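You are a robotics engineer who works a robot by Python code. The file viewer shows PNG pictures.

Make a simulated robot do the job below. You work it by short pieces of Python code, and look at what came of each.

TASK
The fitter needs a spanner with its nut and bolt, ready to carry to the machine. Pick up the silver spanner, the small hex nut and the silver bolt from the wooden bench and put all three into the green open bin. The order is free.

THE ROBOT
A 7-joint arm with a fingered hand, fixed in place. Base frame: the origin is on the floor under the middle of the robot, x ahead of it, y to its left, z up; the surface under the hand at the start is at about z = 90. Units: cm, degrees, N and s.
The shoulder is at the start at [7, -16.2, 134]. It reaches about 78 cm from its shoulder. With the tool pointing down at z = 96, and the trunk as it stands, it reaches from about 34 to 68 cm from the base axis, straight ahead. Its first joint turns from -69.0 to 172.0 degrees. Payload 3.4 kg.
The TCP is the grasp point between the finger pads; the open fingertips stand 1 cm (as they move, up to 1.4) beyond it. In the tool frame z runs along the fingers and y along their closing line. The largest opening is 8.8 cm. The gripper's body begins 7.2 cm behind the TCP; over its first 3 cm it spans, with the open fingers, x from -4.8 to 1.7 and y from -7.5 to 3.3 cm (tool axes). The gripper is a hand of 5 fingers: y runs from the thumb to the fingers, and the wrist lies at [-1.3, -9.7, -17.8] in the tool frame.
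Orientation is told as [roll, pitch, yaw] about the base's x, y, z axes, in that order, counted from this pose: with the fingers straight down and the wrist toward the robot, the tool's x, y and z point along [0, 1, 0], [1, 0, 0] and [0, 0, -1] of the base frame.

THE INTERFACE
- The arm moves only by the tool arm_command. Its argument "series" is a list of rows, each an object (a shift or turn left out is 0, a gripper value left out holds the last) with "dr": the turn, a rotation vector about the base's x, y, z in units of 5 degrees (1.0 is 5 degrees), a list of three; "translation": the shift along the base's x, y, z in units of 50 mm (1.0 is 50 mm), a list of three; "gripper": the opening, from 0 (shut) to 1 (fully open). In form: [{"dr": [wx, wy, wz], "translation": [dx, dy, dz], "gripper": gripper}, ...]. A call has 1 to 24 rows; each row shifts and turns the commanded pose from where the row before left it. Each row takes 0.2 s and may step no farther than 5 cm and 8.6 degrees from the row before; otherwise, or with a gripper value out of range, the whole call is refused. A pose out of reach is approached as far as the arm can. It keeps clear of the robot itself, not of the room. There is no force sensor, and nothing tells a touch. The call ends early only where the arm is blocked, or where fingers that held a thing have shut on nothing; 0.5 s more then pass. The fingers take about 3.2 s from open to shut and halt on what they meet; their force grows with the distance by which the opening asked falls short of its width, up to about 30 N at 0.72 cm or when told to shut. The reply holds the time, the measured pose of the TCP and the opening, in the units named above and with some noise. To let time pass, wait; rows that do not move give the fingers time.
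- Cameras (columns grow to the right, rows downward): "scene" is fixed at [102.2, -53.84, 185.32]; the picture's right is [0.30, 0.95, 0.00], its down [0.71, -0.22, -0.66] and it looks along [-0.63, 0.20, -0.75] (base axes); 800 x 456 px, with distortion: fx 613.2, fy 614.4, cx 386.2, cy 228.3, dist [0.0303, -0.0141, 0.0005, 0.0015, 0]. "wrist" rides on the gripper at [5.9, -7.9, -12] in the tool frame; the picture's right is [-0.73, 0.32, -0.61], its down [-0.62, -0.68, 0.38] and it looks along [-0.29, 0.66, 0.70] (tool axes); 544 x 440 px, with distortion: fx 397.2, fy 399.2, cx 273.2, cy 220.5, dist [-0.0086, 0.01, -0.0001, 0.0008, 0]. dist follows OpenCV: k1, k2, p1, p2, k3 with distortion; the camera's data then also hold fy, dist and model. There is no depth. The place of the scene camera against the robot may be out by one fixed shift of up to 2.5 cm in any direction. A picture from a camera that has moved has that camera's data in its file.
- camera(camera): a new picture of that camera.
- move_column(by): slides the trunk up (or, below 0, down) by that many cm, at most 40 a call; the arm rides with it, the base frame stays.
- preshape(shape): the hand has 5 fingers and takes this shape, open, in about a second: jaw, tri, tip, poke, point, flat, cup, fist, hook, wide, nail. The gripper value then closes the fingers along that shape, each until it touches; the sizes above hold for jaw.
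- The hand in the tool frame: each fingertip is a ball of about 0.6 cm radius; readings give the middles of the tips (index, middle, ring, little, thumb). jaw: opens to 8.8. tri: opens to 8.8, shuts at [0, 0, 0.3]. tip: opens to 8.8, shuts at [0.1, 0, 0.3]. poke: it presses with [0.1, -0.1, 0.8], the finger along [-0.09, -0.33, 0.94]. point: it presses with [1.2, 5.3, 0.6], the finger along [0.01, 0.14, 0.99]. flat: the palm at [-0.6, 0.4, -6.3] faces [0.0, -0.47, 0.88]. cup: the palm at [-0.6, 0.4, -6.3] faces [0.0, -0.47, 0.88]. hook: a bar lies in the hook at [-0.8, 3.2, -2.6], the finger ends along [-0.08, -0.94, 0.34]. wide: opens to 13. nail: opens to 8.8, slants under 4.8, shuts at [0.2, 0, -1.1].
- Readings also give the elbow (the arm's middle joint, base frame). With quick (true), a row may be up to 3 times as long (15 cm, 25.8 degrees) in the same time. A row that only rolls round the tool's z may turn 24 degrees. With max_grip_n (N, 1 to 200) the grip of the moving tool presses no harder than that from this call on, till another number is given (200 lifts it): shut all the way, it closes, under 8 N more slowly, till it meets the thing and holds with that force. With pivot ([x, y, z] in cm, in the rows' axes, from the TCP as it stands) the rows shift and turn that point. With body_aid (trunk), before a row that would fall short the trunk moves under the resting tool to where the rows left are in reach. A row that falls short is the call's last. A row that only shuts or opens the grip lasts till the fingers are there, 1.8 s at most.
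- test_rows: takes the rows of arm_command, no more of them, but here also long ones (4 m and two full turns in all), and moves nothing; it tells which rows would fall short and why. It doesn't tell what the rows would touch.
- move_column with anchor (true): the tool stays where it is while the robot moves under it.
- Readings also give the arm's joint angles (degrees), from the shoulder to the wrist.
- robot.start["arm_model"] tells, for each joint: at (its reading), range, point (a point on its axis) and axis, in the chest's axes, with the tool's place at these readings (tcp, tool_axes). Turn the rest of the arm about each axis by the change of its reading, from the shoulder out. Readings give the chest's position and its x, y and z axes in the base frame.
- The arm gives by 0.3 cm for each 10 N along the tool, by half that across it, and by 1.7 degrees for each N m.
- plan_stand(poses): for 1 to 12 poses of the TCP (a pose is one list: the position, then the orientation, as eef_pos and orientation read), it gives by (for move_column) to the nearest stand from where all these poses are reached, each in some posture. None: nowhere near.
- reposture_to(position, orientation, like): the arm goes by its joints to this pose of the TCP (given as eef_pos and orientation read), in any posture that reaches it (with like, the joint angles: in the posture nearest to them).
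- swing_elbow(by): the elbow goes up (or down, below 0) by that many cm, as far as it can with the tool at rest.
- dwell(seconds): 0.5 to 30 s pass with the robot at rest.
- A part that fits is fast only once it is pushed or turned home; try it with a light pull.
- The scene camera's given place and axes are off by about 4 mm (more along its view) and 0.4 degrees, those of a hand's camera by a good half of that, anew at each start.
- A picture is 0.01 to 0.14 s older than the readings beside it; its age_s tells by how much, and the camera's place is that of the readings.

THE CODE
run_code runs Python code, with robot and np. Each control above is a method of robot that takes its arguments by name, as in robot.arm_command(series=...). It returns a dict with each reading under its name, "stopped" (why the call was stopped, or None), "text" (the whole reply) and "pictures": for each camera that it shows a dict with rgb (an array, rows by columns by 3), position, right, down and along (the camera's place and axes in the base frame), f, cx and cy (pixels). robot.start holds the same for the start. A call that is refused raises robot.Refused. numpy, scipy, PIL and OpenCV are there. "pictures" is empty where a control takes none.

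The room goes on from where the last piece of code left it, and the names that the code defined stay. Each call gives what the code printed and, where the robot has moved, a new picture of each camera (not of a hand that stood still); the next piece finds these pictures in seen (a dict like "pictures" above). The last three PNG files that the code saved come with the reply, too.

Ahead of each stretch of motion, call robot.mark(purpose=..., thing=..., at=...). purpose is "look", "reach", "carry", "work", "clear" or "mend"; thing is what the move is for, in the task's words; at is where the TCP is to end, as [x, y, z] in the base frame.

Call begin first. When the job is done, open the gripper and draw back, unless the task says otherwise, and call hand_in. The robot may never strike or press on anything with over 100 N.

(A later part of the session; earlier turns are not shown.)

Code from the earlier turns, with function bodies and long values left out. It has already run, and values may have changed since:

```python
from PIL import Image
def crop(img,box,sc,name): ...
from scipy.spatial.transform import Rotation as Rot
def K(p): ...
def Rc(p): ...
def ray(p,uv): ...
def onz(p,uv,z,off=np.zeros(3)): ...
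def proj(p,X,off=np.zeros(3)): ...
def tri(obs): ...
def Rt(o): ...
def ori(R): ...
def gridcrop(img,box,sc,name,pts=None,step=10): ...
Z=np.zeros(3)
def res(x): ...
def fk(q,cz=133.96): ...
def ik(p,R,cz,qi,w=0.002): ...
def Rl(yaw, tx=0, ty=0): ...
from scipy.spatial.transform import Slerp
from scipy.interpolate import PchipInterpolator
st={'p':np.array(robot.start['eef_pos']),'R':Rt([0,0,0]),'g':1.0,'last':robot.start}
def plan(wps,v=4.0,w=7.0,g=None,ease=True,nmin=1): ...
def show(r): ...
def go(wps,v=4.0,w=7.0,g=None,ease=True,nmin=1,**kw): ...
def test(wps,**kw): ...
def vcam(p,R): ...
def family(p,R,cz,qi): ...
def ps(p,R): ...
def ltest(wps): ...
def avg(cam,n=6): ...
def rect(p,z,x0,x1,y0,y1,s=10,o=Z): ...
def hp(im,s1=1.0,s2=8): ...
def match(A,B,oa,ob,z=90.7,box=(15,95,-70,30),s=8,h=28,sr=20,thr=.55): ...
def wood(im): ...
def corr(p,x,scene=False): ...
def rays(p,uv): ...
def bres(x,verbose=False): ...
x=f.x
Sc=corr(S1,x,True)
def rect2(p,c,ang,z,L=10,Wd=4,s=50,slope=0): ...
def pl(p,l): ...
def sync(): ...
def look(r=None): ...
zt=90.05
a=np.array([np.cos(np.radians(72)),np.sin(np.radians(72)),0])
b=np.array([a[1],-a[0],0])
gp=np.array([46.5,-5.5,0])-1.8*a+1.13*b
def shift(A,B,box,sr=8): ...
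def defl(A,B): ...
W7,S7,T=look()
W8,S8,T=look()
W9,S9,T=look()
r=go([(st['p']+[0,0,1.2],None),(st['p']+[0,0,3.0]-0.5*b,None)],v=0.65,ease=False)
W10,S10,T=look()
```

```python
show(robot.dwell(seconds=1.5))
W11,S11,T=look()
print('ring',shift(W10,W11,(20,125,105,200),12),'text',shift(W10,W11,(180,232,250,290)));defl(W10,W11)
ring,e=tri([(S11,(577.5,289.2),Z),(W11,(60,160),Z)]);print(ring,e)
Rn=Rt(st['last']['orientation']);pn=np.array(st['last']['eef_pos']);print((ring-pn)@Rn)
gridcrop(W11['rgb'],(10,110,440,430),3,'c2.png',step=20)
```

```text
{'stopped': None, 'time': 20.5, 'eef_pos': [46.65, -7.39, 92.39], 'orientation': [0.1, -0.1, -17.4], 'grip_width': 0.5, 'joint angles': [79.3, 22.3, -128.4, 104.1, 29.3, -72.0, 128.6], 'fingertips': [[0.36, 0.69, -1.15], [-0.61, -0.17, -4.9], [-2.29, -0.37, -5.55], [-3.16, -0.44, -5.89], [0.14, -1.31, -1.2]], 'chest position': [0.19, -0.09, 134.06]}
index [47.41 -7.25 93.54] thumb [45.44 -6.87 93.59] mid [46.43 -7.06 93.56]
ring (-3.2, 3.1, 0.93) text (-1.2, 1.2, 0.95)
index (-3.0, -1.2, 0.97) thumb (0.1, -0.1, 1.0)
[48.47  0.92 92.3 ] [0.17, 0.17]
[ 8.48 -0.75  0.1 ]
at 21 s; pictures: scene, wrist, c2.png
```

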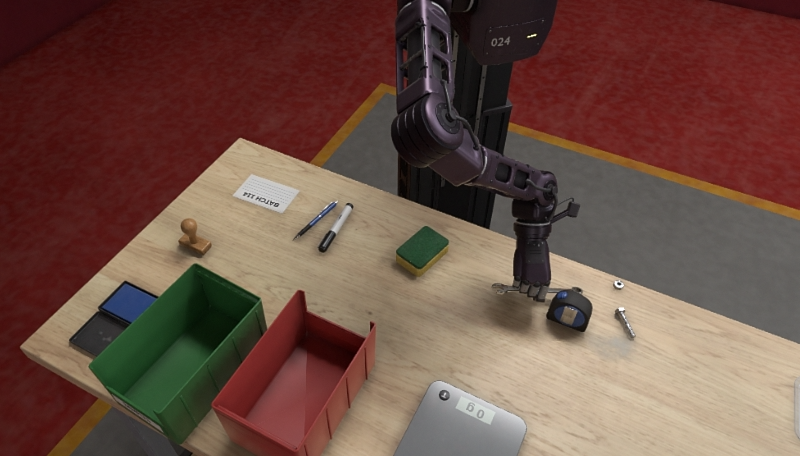

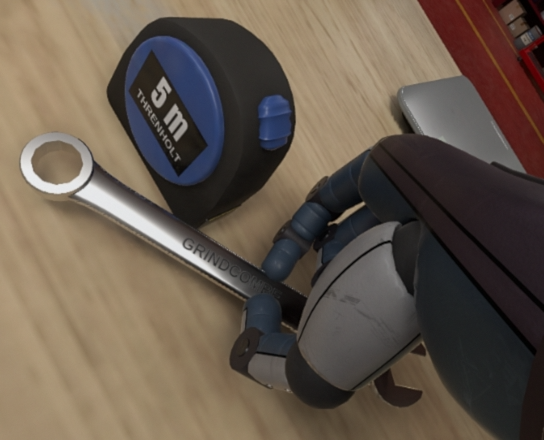

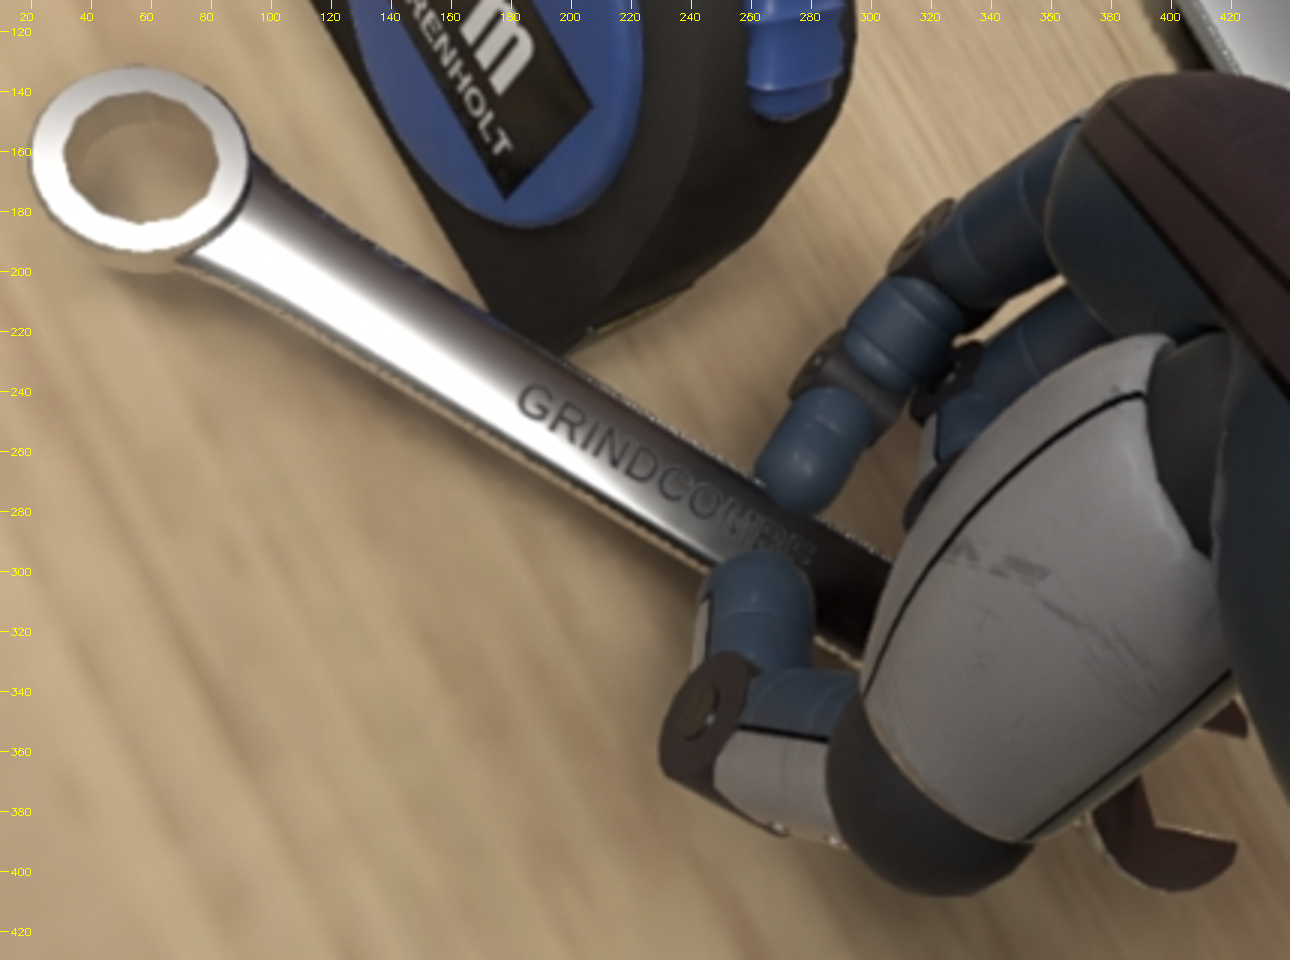

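```python
Wp=W11
for i in range(2):
    show(robot.dwell(seconds=1.5))
    W12,S12,T=look()
    print('ring',shift(Wp,W12,(18,125,105,200),12),'text',shift(Wp,W12,(180,232,250,290)));defl(Wp,W12);Wp=W12
gridcrop(W12['rgb'],(200,200,340,400),5,'c2.png',step=20)
gridcrop(S12['rgb'],(475,250,600,345),8,'c1.png')
```

```text
{'stopped': None, 'time': 22.0, 'eef_pos': [46.66, -7.4, 92.38], 'orientation': [0.1, 0.0, -17.5], 'grip_width': 0.5, 'joint angles': [79.3, 22.3, -128.4, 104.1, 29.3, -72.0, 128.6], 'fingertips': [[0.36, 0.69, -1.15], [-0.61, -0.17, -4.9], [-2.29, -0.37, -5.55], [-3.16, -0.44, -5.89], [0.14, -1.31, -1.2]], 'chest position': [0.19, -0.09, 134.06]}
index [47.43 -7.27 93.53] thumb [45.45 -6.87 93.58] mid [46.44 -7.07 93.56]
ring (0.1, 0.1, 1.0) text (-0.1, -0.1, 1.0)
index (0.1, -0.1, 1.0) thumb (-0.1, -0.1, 1.0)
{'stopped': None, 'time': 23.5, 'eef_pos': [46.66, -7.39, 92.38], 'orientation': [0.1, 0.0, -17.5], 'grip_width': 0.5, 'joint angles': [79.3, 22.3, -128.4, 104.1, 29.3, -72.0, 128.6], 'fingertips': [[0.33, 0.75, -1.0], [-0.61, -0.17, -4.9], [-2.29, -0.37, -5.55], [-3.16, -0.44, -5.89], [0.3, -1.35, -1.08]], 'chest position': [0.19, -0.09, 134.06]}
index [47.47 -7.3  93.38] thumb [45.46 -6.7  93.46] mid [46.47 -7.   93.42]
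ring (4.6, -8.6, 0.81) text (0.1, -3.0, 0.95)
index (1.6, 0.9, 0.97) thumb (-2.0, -1.3, 0.99)
at 24 s; pictures: scene, wrist, c2.png, c1.png
```

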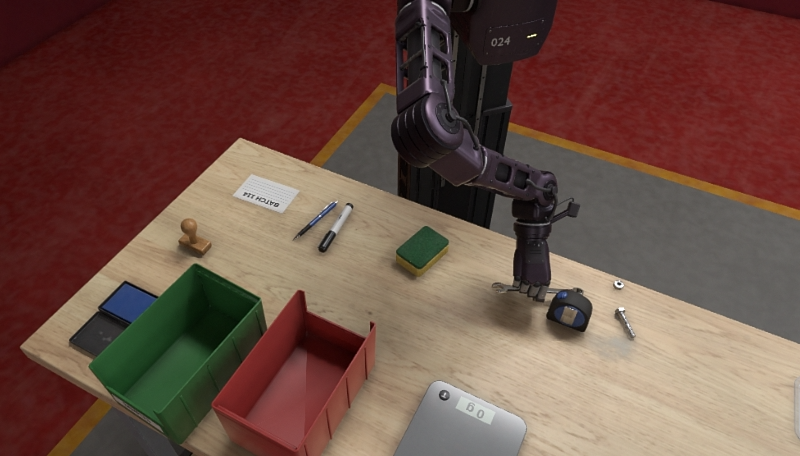

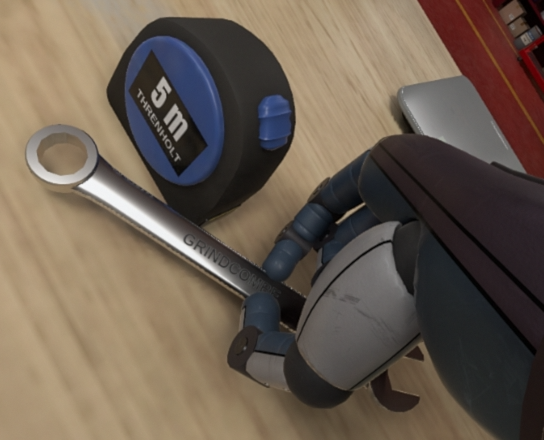

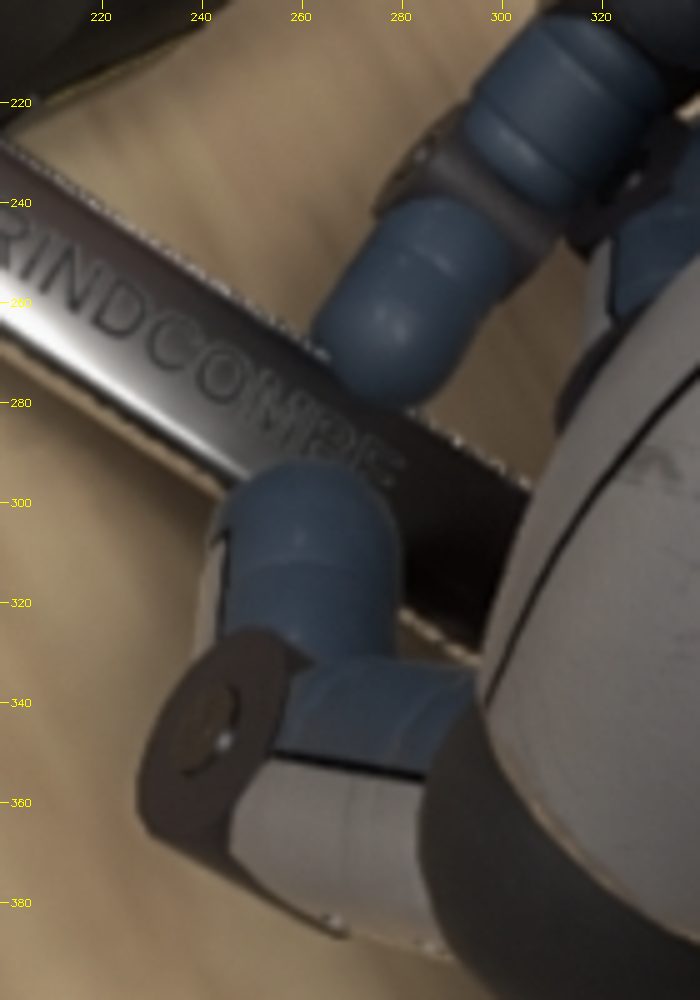

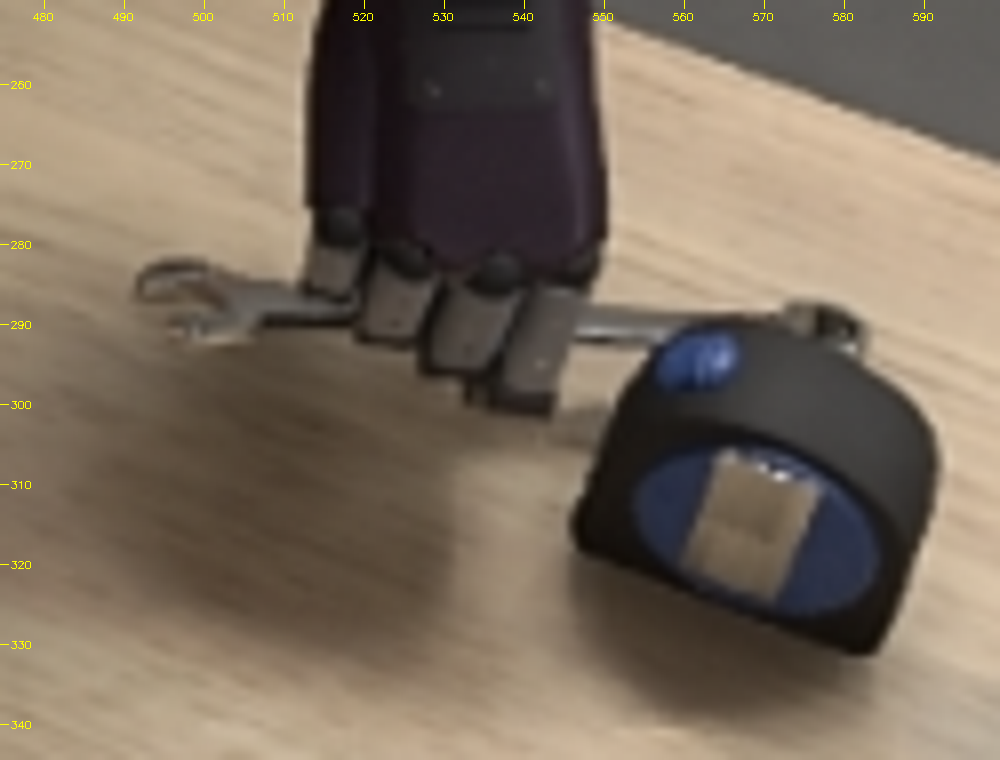

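```python
G=np.array([onz(Sc,uv,102.6) for uv in [(194.5,263.5),(260,298),(159,413),(89,366)]]);gc=G.mean(0)
gu=(G[2]+G[3]-G[0]-G[1]);gu/=np.linalg.norm(gu);gv=np.array([-gu[1],gu[0],0]);print(G,gc,np.degrees(np.arctan2(gu[1],gu[0])),(G-gc)@np.array([gu,gv]).T, onz(Sc,(180,443),zt))
HP=[]
for xx in(-4.8,2):
    HP+=[(xx,3.4,-7.2),(xx,4.3,-3.5),(xx,0,-9.5),(xx,-4,-12),(xx,-5,-7.5)]
HP+=[(-3.3,-7.5,-8.7),(0.8,-7.5,-8.7),(-1.3,-9,-12),(-4.5,-6,-13),(1.8,-6,-13),(2,-5,-4),(0,-5,-4),(1,-4,-1.2),(1.2,4.8,-3.3),(-1.3,-12.5,-16)]
HP+=[tuple(np.array([6.3,-8.7,-12.8])+2.2*np.array(d)) for d in[(1,0,0),(-1,0,0),(0,1,0),(0,-1,0),(0,0,1),(.7,0,.7),(0,-.7,.7)]]
HP=np.array(HP)
SP=np.array([(9.6,-.8,.6),(8.5,.3,.6),(8.5,-1.8,.9),(-7.6,1.1,-2),(-7.6,-1.1,-1.3),(-6.5,1.5,-2),(-6.5,-1.5,-1.1)])
def clear(p,R,PT):
    X=np.array(p)+PT@R.T;u=(X-gc)@gu;v=(X-gc)@gv;m=np.minimum(10.9-abs(u),6.8-abs(v));dz=np.maximum(X[:,2]-102.6,0)
    d=np.where(dz>0,np.hypot(np.maximum(m,0),dz),m);return d.min(),X[:,2].min()
for yaw,tx,ty in [(-125,15,20),(-120,15,20),(-120,10,20),(-115,10,20),(-120,12,24),(-125,12,25),(-115,15,18),(-110,10,18)]:
    R=Rl(yaw,tx,ty);z=90.5-clear((0,0,0),R,SP)[1]
    best=max((min(clear(p,R,HP)[0],clear(p,R,SP)[0]),tuple(p)) for p in [np.r_[(gc+u*gu+v*gv)[:2],z] for u in np.arange(-3,2,.25) for v in np.arange(-3,3,.25)])
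    p=np.array(best[1]);print(yaw,tx,ty,p,round(clear(p,R,HP)[0],2),round(clear(p,R,SP)[0],2),[(cz,)+tuple(np.round(k,1).tolist() for k in ik(p,R,cz,np.array([50,55,-60,40,30,-65,110.]))) for cz in(124,120)])
```

```text
[[ 29.67 -65.18 102.6 ]
 [ 40.28 -55.63 102.6 ]
 [ 55.7  -72.76 102.6 ]
 [ 44.81 -82.32 102.6 ]] [ 42.61 -68.97 102.6 ] -48.27033003072034 [[-11.45  -7.14]
 [-11.51   7.14]
 [ 11.54   7.25]
 [ 11.42  -7.25]] [ 54.85 -72.83  90.05]
-125 15 20 [ 43.34 -68.66  91.55] 1.46 1.69 [(124, [56.3, 58.3, -48.3, 21.6, 48.8, -61.3, 101.0], 0.0), (120, [58.4, 65.2, -54.8, 33.9, 53.2, -67.8, 105.9], 0.0)]
-120 15 20 [ 43.38 -67.95  91.55] 1.44 1.81 [(124, [51.1, 63.0, -49.6, 32.2, 53.1, -61.5, 101.9], 0.0), (120, [55.3, 68.4, -55.0, 40.4, 56.0, -66.6, 104.6], 0.0)]
-120 10 20 [ 43.01 -68.29  91.67] 1.13 2.11 [(124, [50.4, 64.2, -53.1, 36.7, 49.3, -62.3, 107.4], 0.0), (120, [55.2, 69.3, -58.0, 44.1, 51.9, -67.3, 108.9], 0.0)]
-115 10 20 [ 43.53 -68.49  91.67] 1.15 1.22 [(124, [50.2, 63.7, -51.2, 34.7, 49.9, -59.3, 100.6], 0.0), (120, [54.1, 68.8, -55.2, 42.5, 52.1, -64.7, 102.5], 0.0)]
-120 12 24 [ 44.03 -69.05  92.13] 1.35 1.37 [(124, [50.6, 63.1, -49.8, 33.4, 48.8, -58.7, 106.8], 0.0), (120, [54.1, 68.2, -53.6, 41.5, 50.9, -64.2, 108.7], 0.0)]
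-125 12 25 [ 43.49 -69.2   92.26] 1.46 1.45 [(124, [50.2, 63.8, -51.0, 35.6, 47.6, -60.9, 114.2], 0.0), (120, [54.4, 68.8, -55.4, 43.1, 50.1, -66.2, 115.7], 0.0)]
-115 15 18 [ 43.38 -67.95  91.29] 1.08 1.07 [(124, [52.7, 61.3, -47.7, 27.2, 53.6, -60.1, 91.6], 0.0), (120, [55.6, 67.2, -53.2, 37.0, 56.8, -65.7, 95.5], 0.0)]
-110 10 18 [ 43.34 -68.66  91.4 ] 0.56 0.8 [(124, [50.8, 62.8, -49.6, 31.1, 51.5, -57.5, 91.1], 0.0), (120, [53.9, 68.3, -53.5, 39.9, 53.5, -63.1, 93.8], 0.0)]
at 24 s; pictures: none, as the robot has not moved
```

```python
Rb=Rl(-122,12,20);pb=np.array([43.15,-68.3,91.7]);print(clear(pb,Rb,HP),clear(pb,Rb,SP))
sync()
wps=[((45,-9,98),Rl(-18)),((43,-20,105),Rl(-33,5,2)),((39.5,-39,108.5),Rl(-68,10,9)),((38.5,-56,109),Rl(-102,12,16)),((42,-66.5,108),Rb),((pb[0],pb[1],105),Rb)]
test(wps,v=3.6,w=6)
```

```text
(np.float64(1.2189743852642234), np.float64(92.41721134159128)) (np.float64(2.250232518089083), np.float64(90.5810573793488))
23 every row is in reach
fingertips at the last pose, as now bent (base frame): [[42.7, -69.0, 105.8], [40.8, -67.7, 109.2], [39.5, -66.8, 109.3], [38.7, -66.2, 109.4], [43.7, -67.4, 106.3]]
at 24 s; pictures: scene, wrist
```

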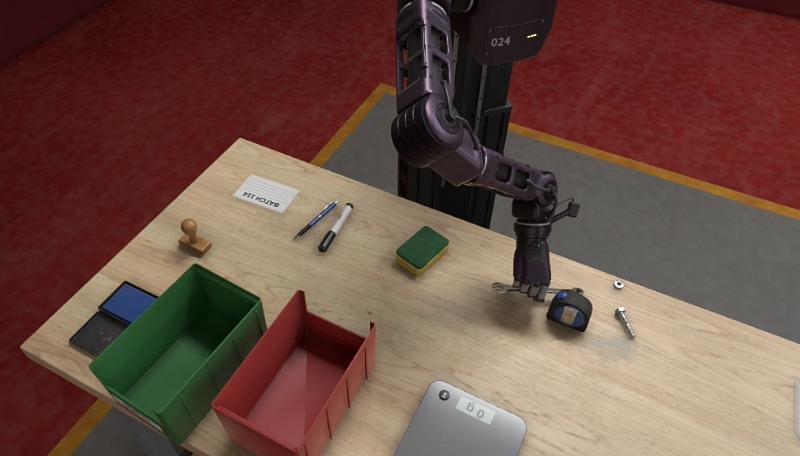

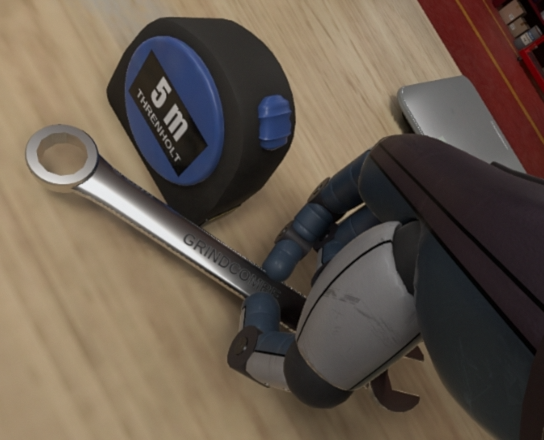

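```python
def plan(wps,v=4.0,w=7.0,g=None,ease=True,nmin=1):
    ps=[st['p']]+[np.array(a,float) for a,_ in wps];Rs=[st['R']]
    for _,b in wps: Rs.append(Rs[-1] if b is None else b)
    c=[max(np.linalg.norm(ps[i+1]-ps[i])/v,np.degrees(Rot.from_matrix(Rs[i+1]@Rs[i].T).magnitude())/w,1e-3) for i in range(len(wps))]
    T=np.r_[0,np.cumsum(c)];fp=PchipInterpolator(T,np.array(ps));fr=Slerp(T,Rot.from_matrix(np.array(Rs)))
    n=max(nmin,int(np.ceil(T[-1]-1e-6)))
    while True:
        wt=np.ones(n)
        if ease and n>=8: wt[:3]=[.2,.5,.8];wt[-3:]=[.8,.5,.2]
        elif ease and n>=4: wt[0]=wt[-1]=.4;wt[1]=wt[-2]=.8
        t=np.clip(np.r_[0,np.cumsum(wt)]/wt.sum()*T[-1],0,T[-1]);pp=fp(t);rr=fr(t)
        dp=np.diff(pp,axis=0);dr=np.degrees((rr[1:]*rr[:-1].inv()).as_rotvec())
        if np.linalg.norm(dp,axis=1).max()<=min(4.9,v*1.2) and np.linalg.norm(dr,axis=1).max()<=min(8.4,w*1.2): break
        n+=1
    rows=[{'translation':(dp[i]/5).tolist(),'dr':(dr[i]/5).tolist()} for i in range(n)]
    if g is not None:
        for r in rows: r['gripper']=float(g)
    return rows,ps[-1],Rs[-1],(pp,rr)
n=len(plan(wps,v=3.6,w=6)[0]);print(n);assert n<=24
robot.mark(purpose='carry',thing='silver spanner',at=pb.tolist())
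r=go(wps,v=3.6,w=6)
W13,S13,T=look()
gridcrop(S13['rgb'],(60,200,340,456),4,'c1.png',proj(S13,np.array(r['eef_pos'])+np.r_[HP,SP]@Rt(r['orientation']).T),step=20)
gridcrop(W13['rgb'],(0,0,544,440),2,'c2.png',proj(W13,np.r_[G,G-[0,0,12.3]]),step=40)
```

```text
23
{'stopped': None, 'time': 29.1, 'eef_pos': [43.08, -68.47, 104.95], 'orientation': [19.9, 12.2, -122.1], 'grip_width': 0.5, 'joint angles': [86.3, 69.0, -118.7, 42.0, 82.3, -55.2, 114.9], 'fingertips': [[0.31, 0.56, -0.95], [-0.61, -0.17, -4.9], [-2.29, -0.37, -5.55], [-3.16, -0.44, -5.89], [0.26, -1.46, -1.16]], 'chest position': [0.08, -0.29, 133.9]}
aim [ 43.15 -68.3  105.  ] [  20.   12. -122.] 23 rows
index [ 42.65 -69.1  105.81] thumb [ 43.58 -67.39 106.41] mid [ 43.11 -68.24 106.11]
at 29 s; pictures: scene, wrist, c1.png, c2.png
```

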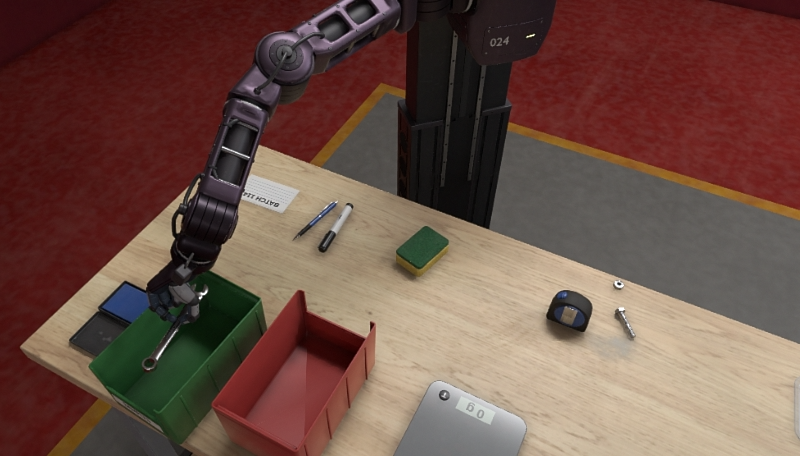

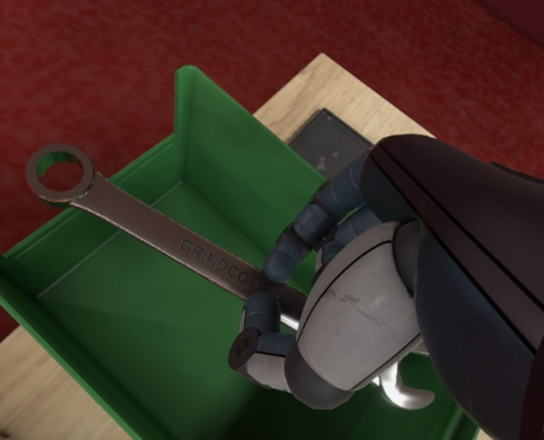

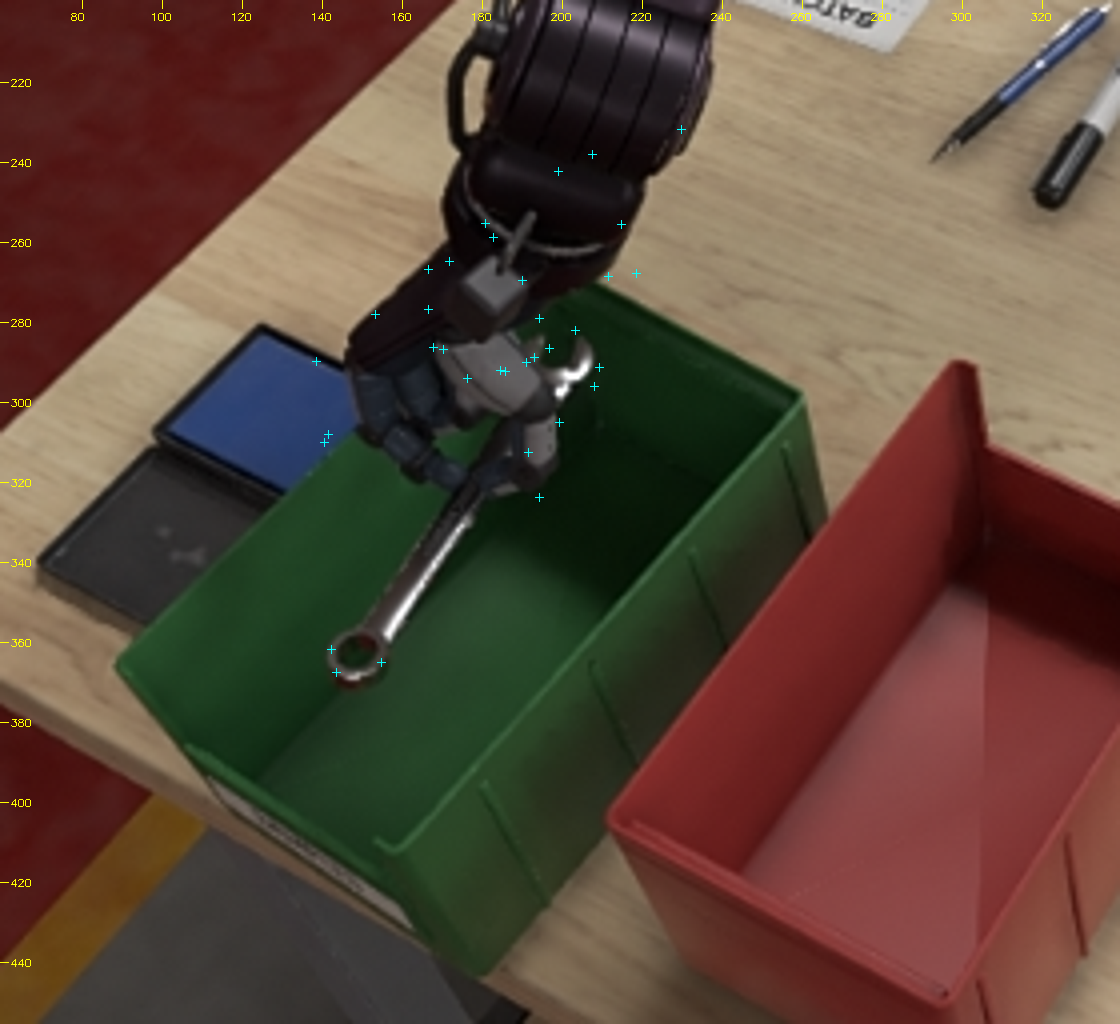

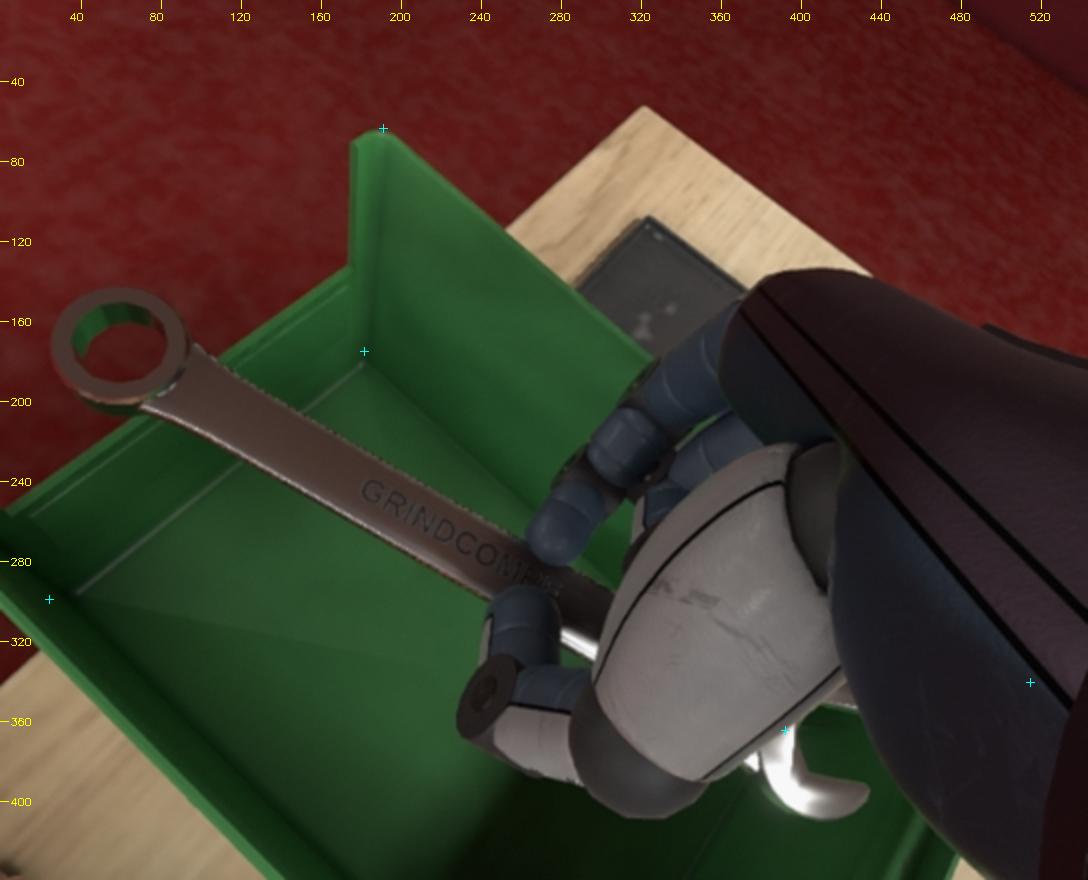

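```python
ring,e=tri([(S13,(149,362.3),Z),(W13,(59.5,171),Z)]);print(ring,e,(ring-gc)@np.array([gu,gv]).T)
oe,e=tri([(S13,(204,284.5),Z),(W13,(433,395),Z)]);print(oe,e,(oe-gc)@np.array([gu,gv]).T)
pn=np.array(r['eef_pos']);Rn=Rt(r['orientation']);print((ring-pn)@Rn,(oe-pn)@Rn)
print(clear(pn-[0,0,13.8],Rn,HP))
print(tri([(S13,(124,395),Z),(W13,(181,182),Z)]))
```

```text
[ 50.07 -72.47 107.25] [0.09, 0.09] [7.57 3.24]
[ 37.65 -63.68 106.18] [0.04, 0.04] [-7.26 -0.18]
[ 8.31 -0.8   0.69] [-6.4  -1.41 -3.33]
(np.float64(1.3089788203199682), np.float64(91.86106390131424))
(array([ 45.07, -80.4 ,  92.45]), [0.03, 0.03])
at 29 s; pictures: none, as the robot has not moved
```

```python
robot.mark(purpose='carry',thing='silver spanner',at=[43.1,-68.5,91.0])
r=robot.move_column(by=-14);show(r);sync()
W14,S14,T=look()
gridcrop(S14['rgb'],(60,200,340,456),4,'c1.png',proj(S14,G),step=20)
```

```text
{'stopped': None, 'time': 31.5, 'eef_pos': [43.01, -68.42, 91.05], 'orientation': [19.9, 12.2, -122.1], 'grip_width': 0.5, 'joint angles': [87.6, 69.0, -120.4, 42.4, 82.8, -55.2, 115.0], 'fingertips': [[0.36, 0.56, -1.04], [-0.61, -0.17, -4.9], [-2.29, -0.37, -5.55], [-3.16, -0.44, -5.89], [0.31, -1.45, -1.12]], 'chest position': [0.07, -0.34, 119.81]}
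index [ 42.58 -69.07  92.01] thumb [ 43.56 -67.38  92.49] mid [ 43.07 -68.23  92.25]
at 32 s; pictures: scene, wrist, c1.png
```

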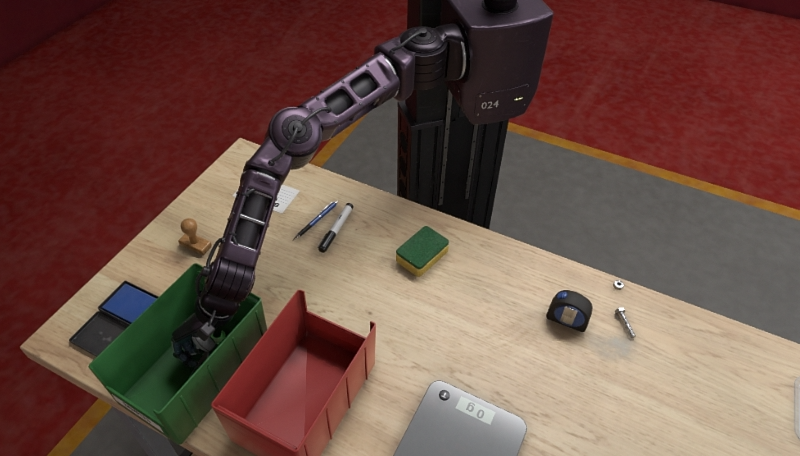

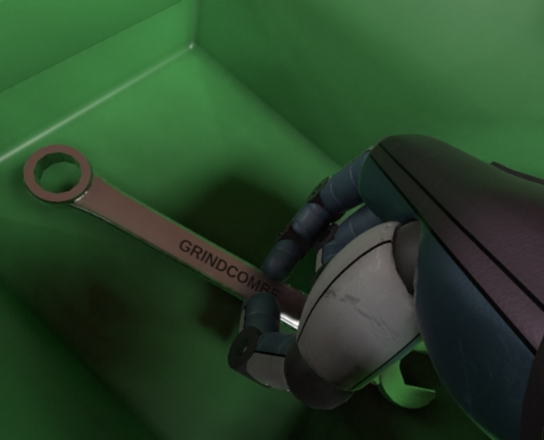

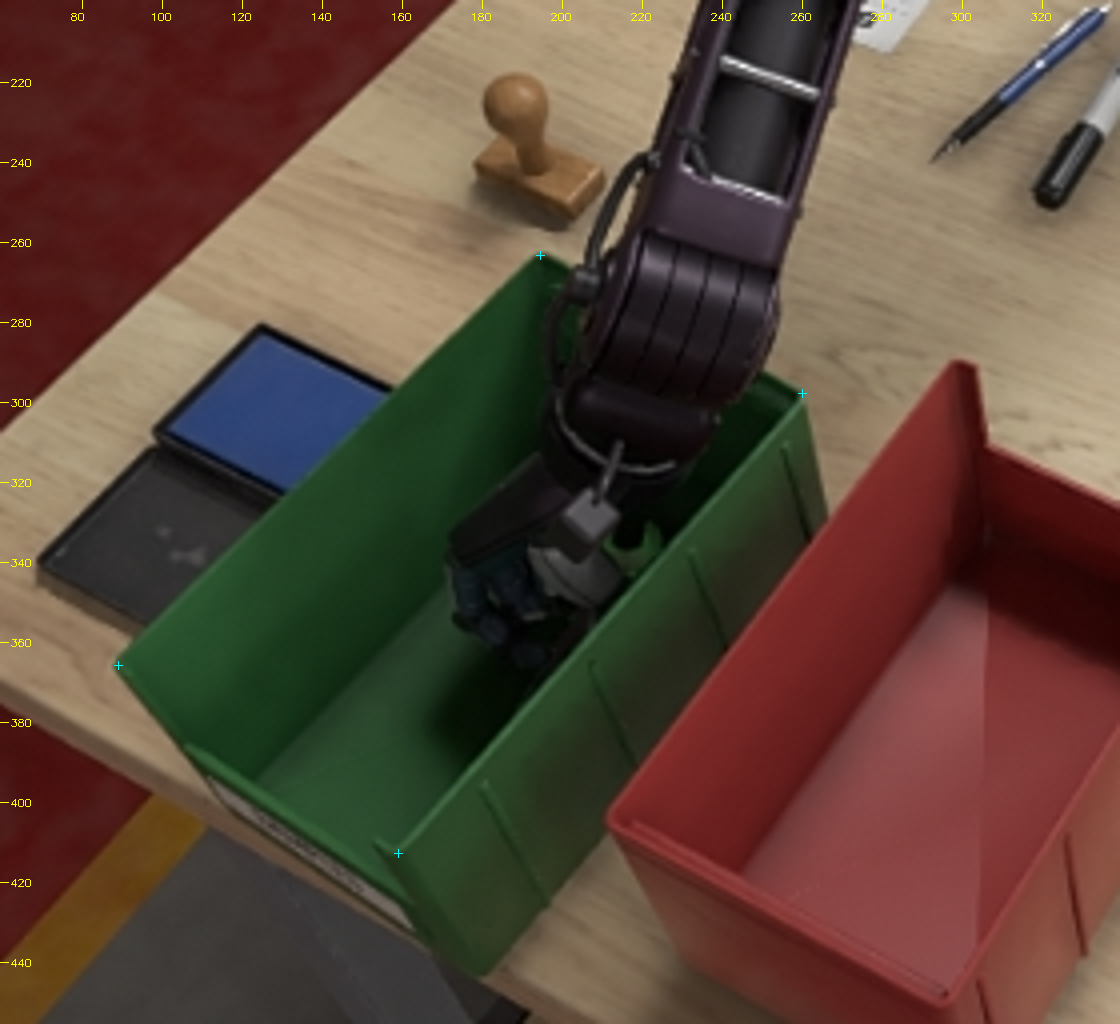

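```python
print('floor corner',tri([(W14,(191,45),Z),(W13,(181,182),Z)]))
robot.mark(purpose='clear',thing='silver spanner',at=[43,-68.4,106])
r=robot.arm_command(series=[{'gripper':0.25}]);show(r)
W15,S15,T=look()
Sb=corr(avg('scene',8),x,True)
print(onz(Sb,(620.3,309),90.8),onz(Sb,(633,335.5),90.45),onz(Sb,(618.5,283.6),90.7))
Image.fromarray(np.vstack([rect2(Sb,(56,7),0,90.6,L=5,Wd=2.5,s=100),rect2(Sb,(48.5,10.3),0,90.7,L=5,Wd=2.5,s=100)])).save('c1.png')
```

```text
floor corner (array([ 45.02, -81.22,  91.07]), [0.06, 0.06])
{'stopped': None, 'time': 32.9, 'eef_pos': [42.98, -68.45, 91.05], 'orientation': [19.9, 12.2, -122.1], 'grip_width': 2.24, 'joint angles': [87.6, 69.0, -120.4, 42.3, 82.9, -55.2, 115.0], 'fingertips': [[0.24, 1.67, -1.02], [-0.76, -0.3, -4.0], [-2.06, -0.49, -4.83], [-3.11, -0.69, -5.32], [0.09, -1.85, -1.06]], 'chest position': [0.07, -0.34, 119.82]}
index [ 41.89 -69.95  91.71] thumb [ 43.59 -66.96  92.45] mid [ 42.74 -68.45  92.08]
[53.99  7.23 90.8 ] [59.45  6.53 90.45] [48.75 10.12 90.7 ]
at 33 s; pictures: scene, wrist, c1.png
```

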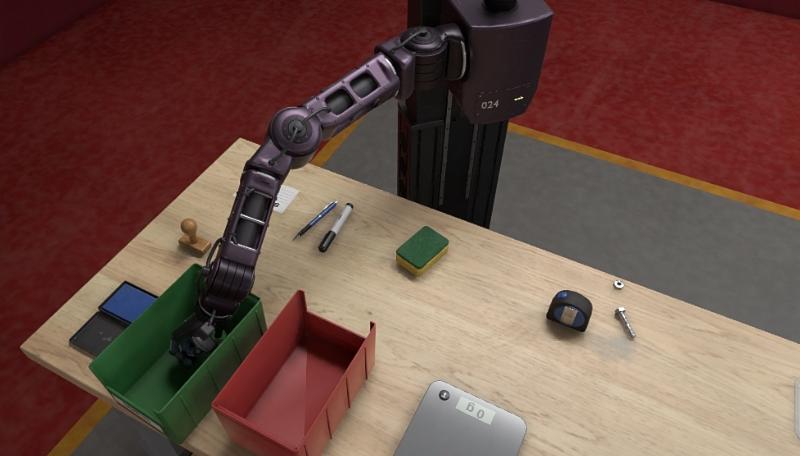

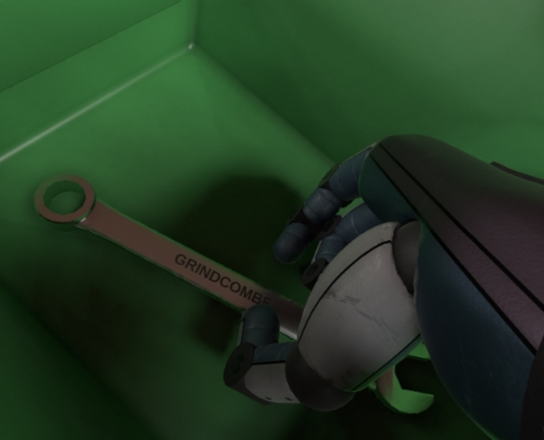

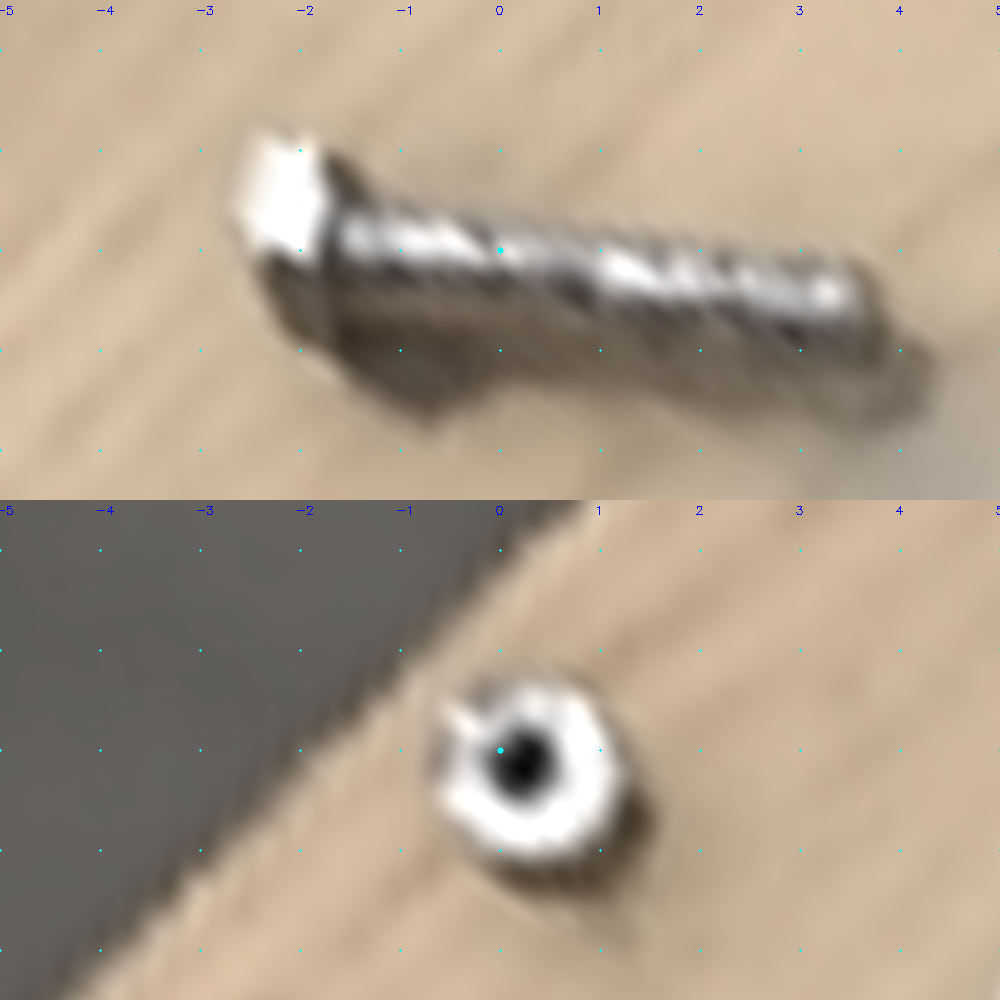

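```python
sync()
bp=np.array([56.0,6.8,0]);Rg=Rl(85.5);tg=bp-Rg@np.array([0.25,-0.1,0])
out=[((43,-68.45,99),Rb),((43,-68.2,105),Rl(-120,11,18)),((43,-62,108),Rl(-84,0,5))]
over=[((51,-42,108),Rl(-35,-5,0)),((56,-18,105),Rl(25,-3,0)),((56.5,1,102.5),Rl(72)),(tg+[0,0,98.5],Rg),(tg+[0,0,93.5],Rg)]
p0,R0_=st['p'].copy(),st['R'].copy()
ra=plan(out,v=4,w=7);st['p'],st['R']=ra[1],ra[2];rb=plan(over,v=4.1,w=7);st['p'],st['R']=p0,R0_
print(len(ra[0]),len(rb[0]))
def coarse(*rs,k=2):
    w=[]
    for r_ in rs:
        pp,rr=r_[3];idx=sorted(set(list(range(k,len(pp),k))+[len(pp)-1]));w+=[(pp[i],rr[i].as_matrix()) for i in idx]
    return w
w=coarse(ra,rb)+[(tg+[0,0,89.4],None)];print(len(w));ltest(w)
q=np.array(st['last']['joint angles'])
for p,R in w[:-1]:
    q,e=ik(p,R,119.8,q);print(p,q.round(),round(e,2),fk(q,119.8)[2][3])
```

```text
12 26
20
every row is in reach
[ 42.99 -68.45  93.95] [  89.   71. -112.   44.   77.  -61.  113.] 0.0 [ 19.4  -44.63 118.52]
[ 43.   -68.4  101.82] [ 104.   73. -114.   47.   72.  -72.  108.] 0.0 [ 18.28 -45.07 121.55]
[ 43.   -67.7  106.12] [ 116.   73. -121.   50.   70.  -76.   98.] 0.0 [ 17.71 -45.11 123.5 ]
[ 43.   -65.84 107.44] [ 123.   76. -124.   60.   66.  -78.   89.] 0.0 [ 15.95 -45.65 123.88]
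[ 43.   -63.23 107.96] [ 128.   79. -127.   70.   62.  -80.   82.] 0.0 [ 14.36 -46.12 123.64]
[ 43. -62. 108.] [ 131.   80. -128.   74.   61.  -81.   79.] 0.0 [ 13.81 -46.27 123.5 ]
[ 44.06 -59.78 108.  ] [ 130.   81. -127.   79.   60.  -81.   79.] 0.0 [ 13.63 -46.33 123.36]
[ 46.64 -54.09 108.  ] [ 129.   80. -125.   90.   59.  -79.   76.] 0.0 [ 13.86 -46.27 123.39]
[ 49.14 -47.8  108.  ] [ 126.   78. -122.   98.   60.  -75.   72.] 0.0 [ 14.93 -45.95 123.81]
[ 51.13 -41.53 108.  ] [ 122.   75. -119.  103.   61.  -71.   67.] 0.0 [ 16.5  -45.42 124.31]
[ 52.85 -35.31 107.61] [ 117.   71. -114.  106.   64.  -65.   59.] 0.0 [ 18.47 -44.66 124.52]
[ 54.4  -29.12 106.75] [ 111.   66. -109.  106.   68.  -58.   50.] 0.0 [ 21.08 -43.48 124.41]
[ 55.54 -22.94 105.73] [ 106.   61. -105.  104.   74.  -53.   38.] 0.0 [ 24.05 -41.8  123.96]
[ 56.06 -16.72 104.85] [ 101.   54. -101.  101.   81.  -49.   24.] 0.0 [ 27.15 -39.54 123.29]
[ 56.3  -10.55 104.24] [ 97.  46. -97.  95.  90. -49.   7.] 0.0 [ 30.45 -36.33 122.46]
[ 56.46  -4.32 103.53] [ 93.  36. -93.  87.  99. -52. -11.] 0.0 [ 33.69 -31.92 121.3 ]
[ 56.48   2.31 102.09] [ 90.  23. -90.  74. 107. -57. -29.] 0.0 [ 36.46 -25.84 119.84]
[56.26  6.88 96.99] [ 84.  13. -89.  62. 110. -58. -45.] 0.0 [ 37.5  -20.65 116.58]
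[56.26  6.88 93.5 ] [ 80.  13. -90.  60. 109. -56. -47.] 0.0 [ 37.29 -20.19 114.6 ]
at 33 s; pictures: scene, wrist
```

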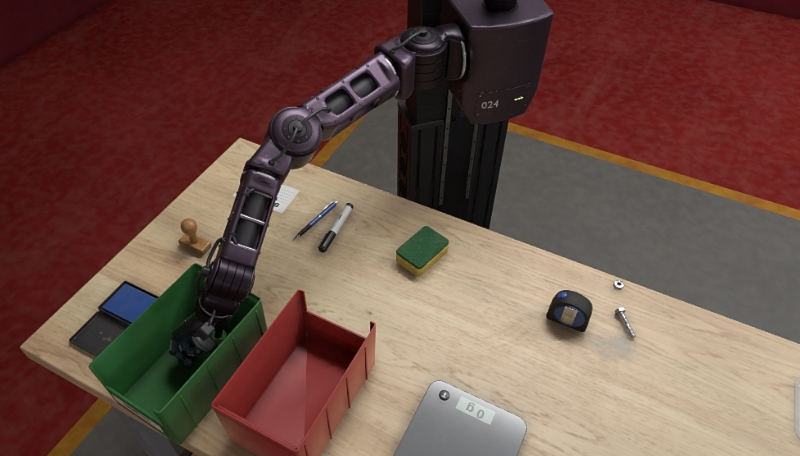

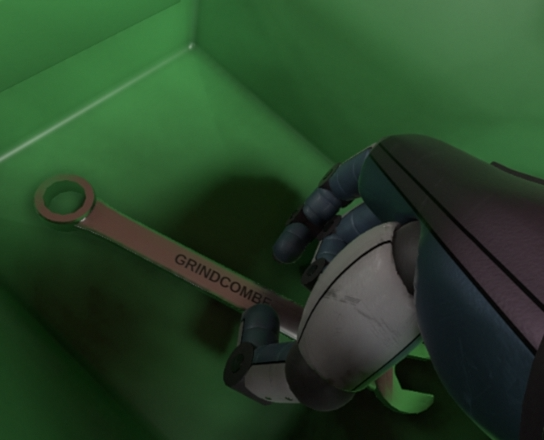

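```python
out=[((43,-68.45,99),Rb),((43,-68.2,105),Rl(-120,11,18)),((44,-64,107.5),Rl(-95,0,10)),((47,-55,108),Rl(-65,-6,2))]
over=[((51.5,-41,107.5),Rl(-32,-5,0)),((56,-18,104.5),Rl(25,-3,0)),((56.5,1.5,101.5),Rl(73)),(tg+[0,0,97.5],Rg),(tg+[0,0,92.5],Rg)]
ra=plan(out,v=4,w=7);st['p'],st['R']=ra[1],ra[2];rb=plan(over,v=4.1,w=7);st['p'],st['R']=p0,R0_
print(len(ra[0]),len(rb[0]));assert len(rb[0])<=24
t=robot.test_rows(series=ra[0])['text'];assert t.startswith('every'),t
robot.mark(purpose='clear',thing='silver spanner',at=[47,-55,108])
r=go(out,v=4,w=7);assert not r['stopped']
S16=corr(avg('scene',1),x,True)
t=robot.test_rows(series=plan(over,v=4.1,w=7)[0])['text'];assert t.startswith('every'),t
robot.mark(purpose='reach',thing='silver bolt',at=[tg[0],tg[1],89.5])
r=go(over,v=4.1,w=7)
W17,S17,T=look()
gridcrop(S16['rgb'],(60,200,340,456),3,'c1.png',proj(S16,G),step=20)
Image.fromarray(np.vstack([rect2(W17,(56,7),0,90.75,L=5,Wd=2.5,s=100),rect2(W17,(48.5,10.3),0,90.85,L=5,Wd=2.5,s=100)])).save('c2.png')
```

```text
15 23
{'stopped': None, 'time': 36.9, 'eef_pos': [47.0, -54.75, 107.99], 'orientation': [2.0, -6.1, -65.1], 'grip_width': 2.24, 'joint angles': [118.5, 80.7, -114.2, 90.8, 53.1, -80.8, 77.0], 'fingertips': [[0.24, 1.67, -1.02], [-0.71, -0.43, -4.07], [-2.13, -0.63, -4.75], [-3.11, -0.76, -5.25], [0.09, -1.85, -1.06]], 'chest position': [0.0, -0.34, 120.12]}
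aim [ 47. -55. 108.] [  2.  -6. -65.] 15 rows
{'stopped': None, 'time': 41.9, 'eef_pos': [56.36, 6.99, 92.33], 'orientation': [0.2, 0.0, 85.5], 'grip_width': 2.24, 'joint angles': [81.7, 11.9, -96.0, 59.2, 114.7, -51.9, -49.4], 'fingertips': [[0.24, 1.67, -1.02], [-0.71, -0.43, -4.07], [-2.13, -0.63, -4.75], [-3.11, -0.76, -5.25], [0.09, -1.85, -1.06]], 'chest position': [0.27, -0.09, 120.07]}
aim [56.26  6.88 92.5 ] [ 0.   0.  85.5] 23 rows
index [56.26  8.67 93.35] thumb [56.13  5.15 93.39] mid [56.19  6.91 93.37]
at 42 s; pictures: scene, wrist, c1.png, c2.png
```

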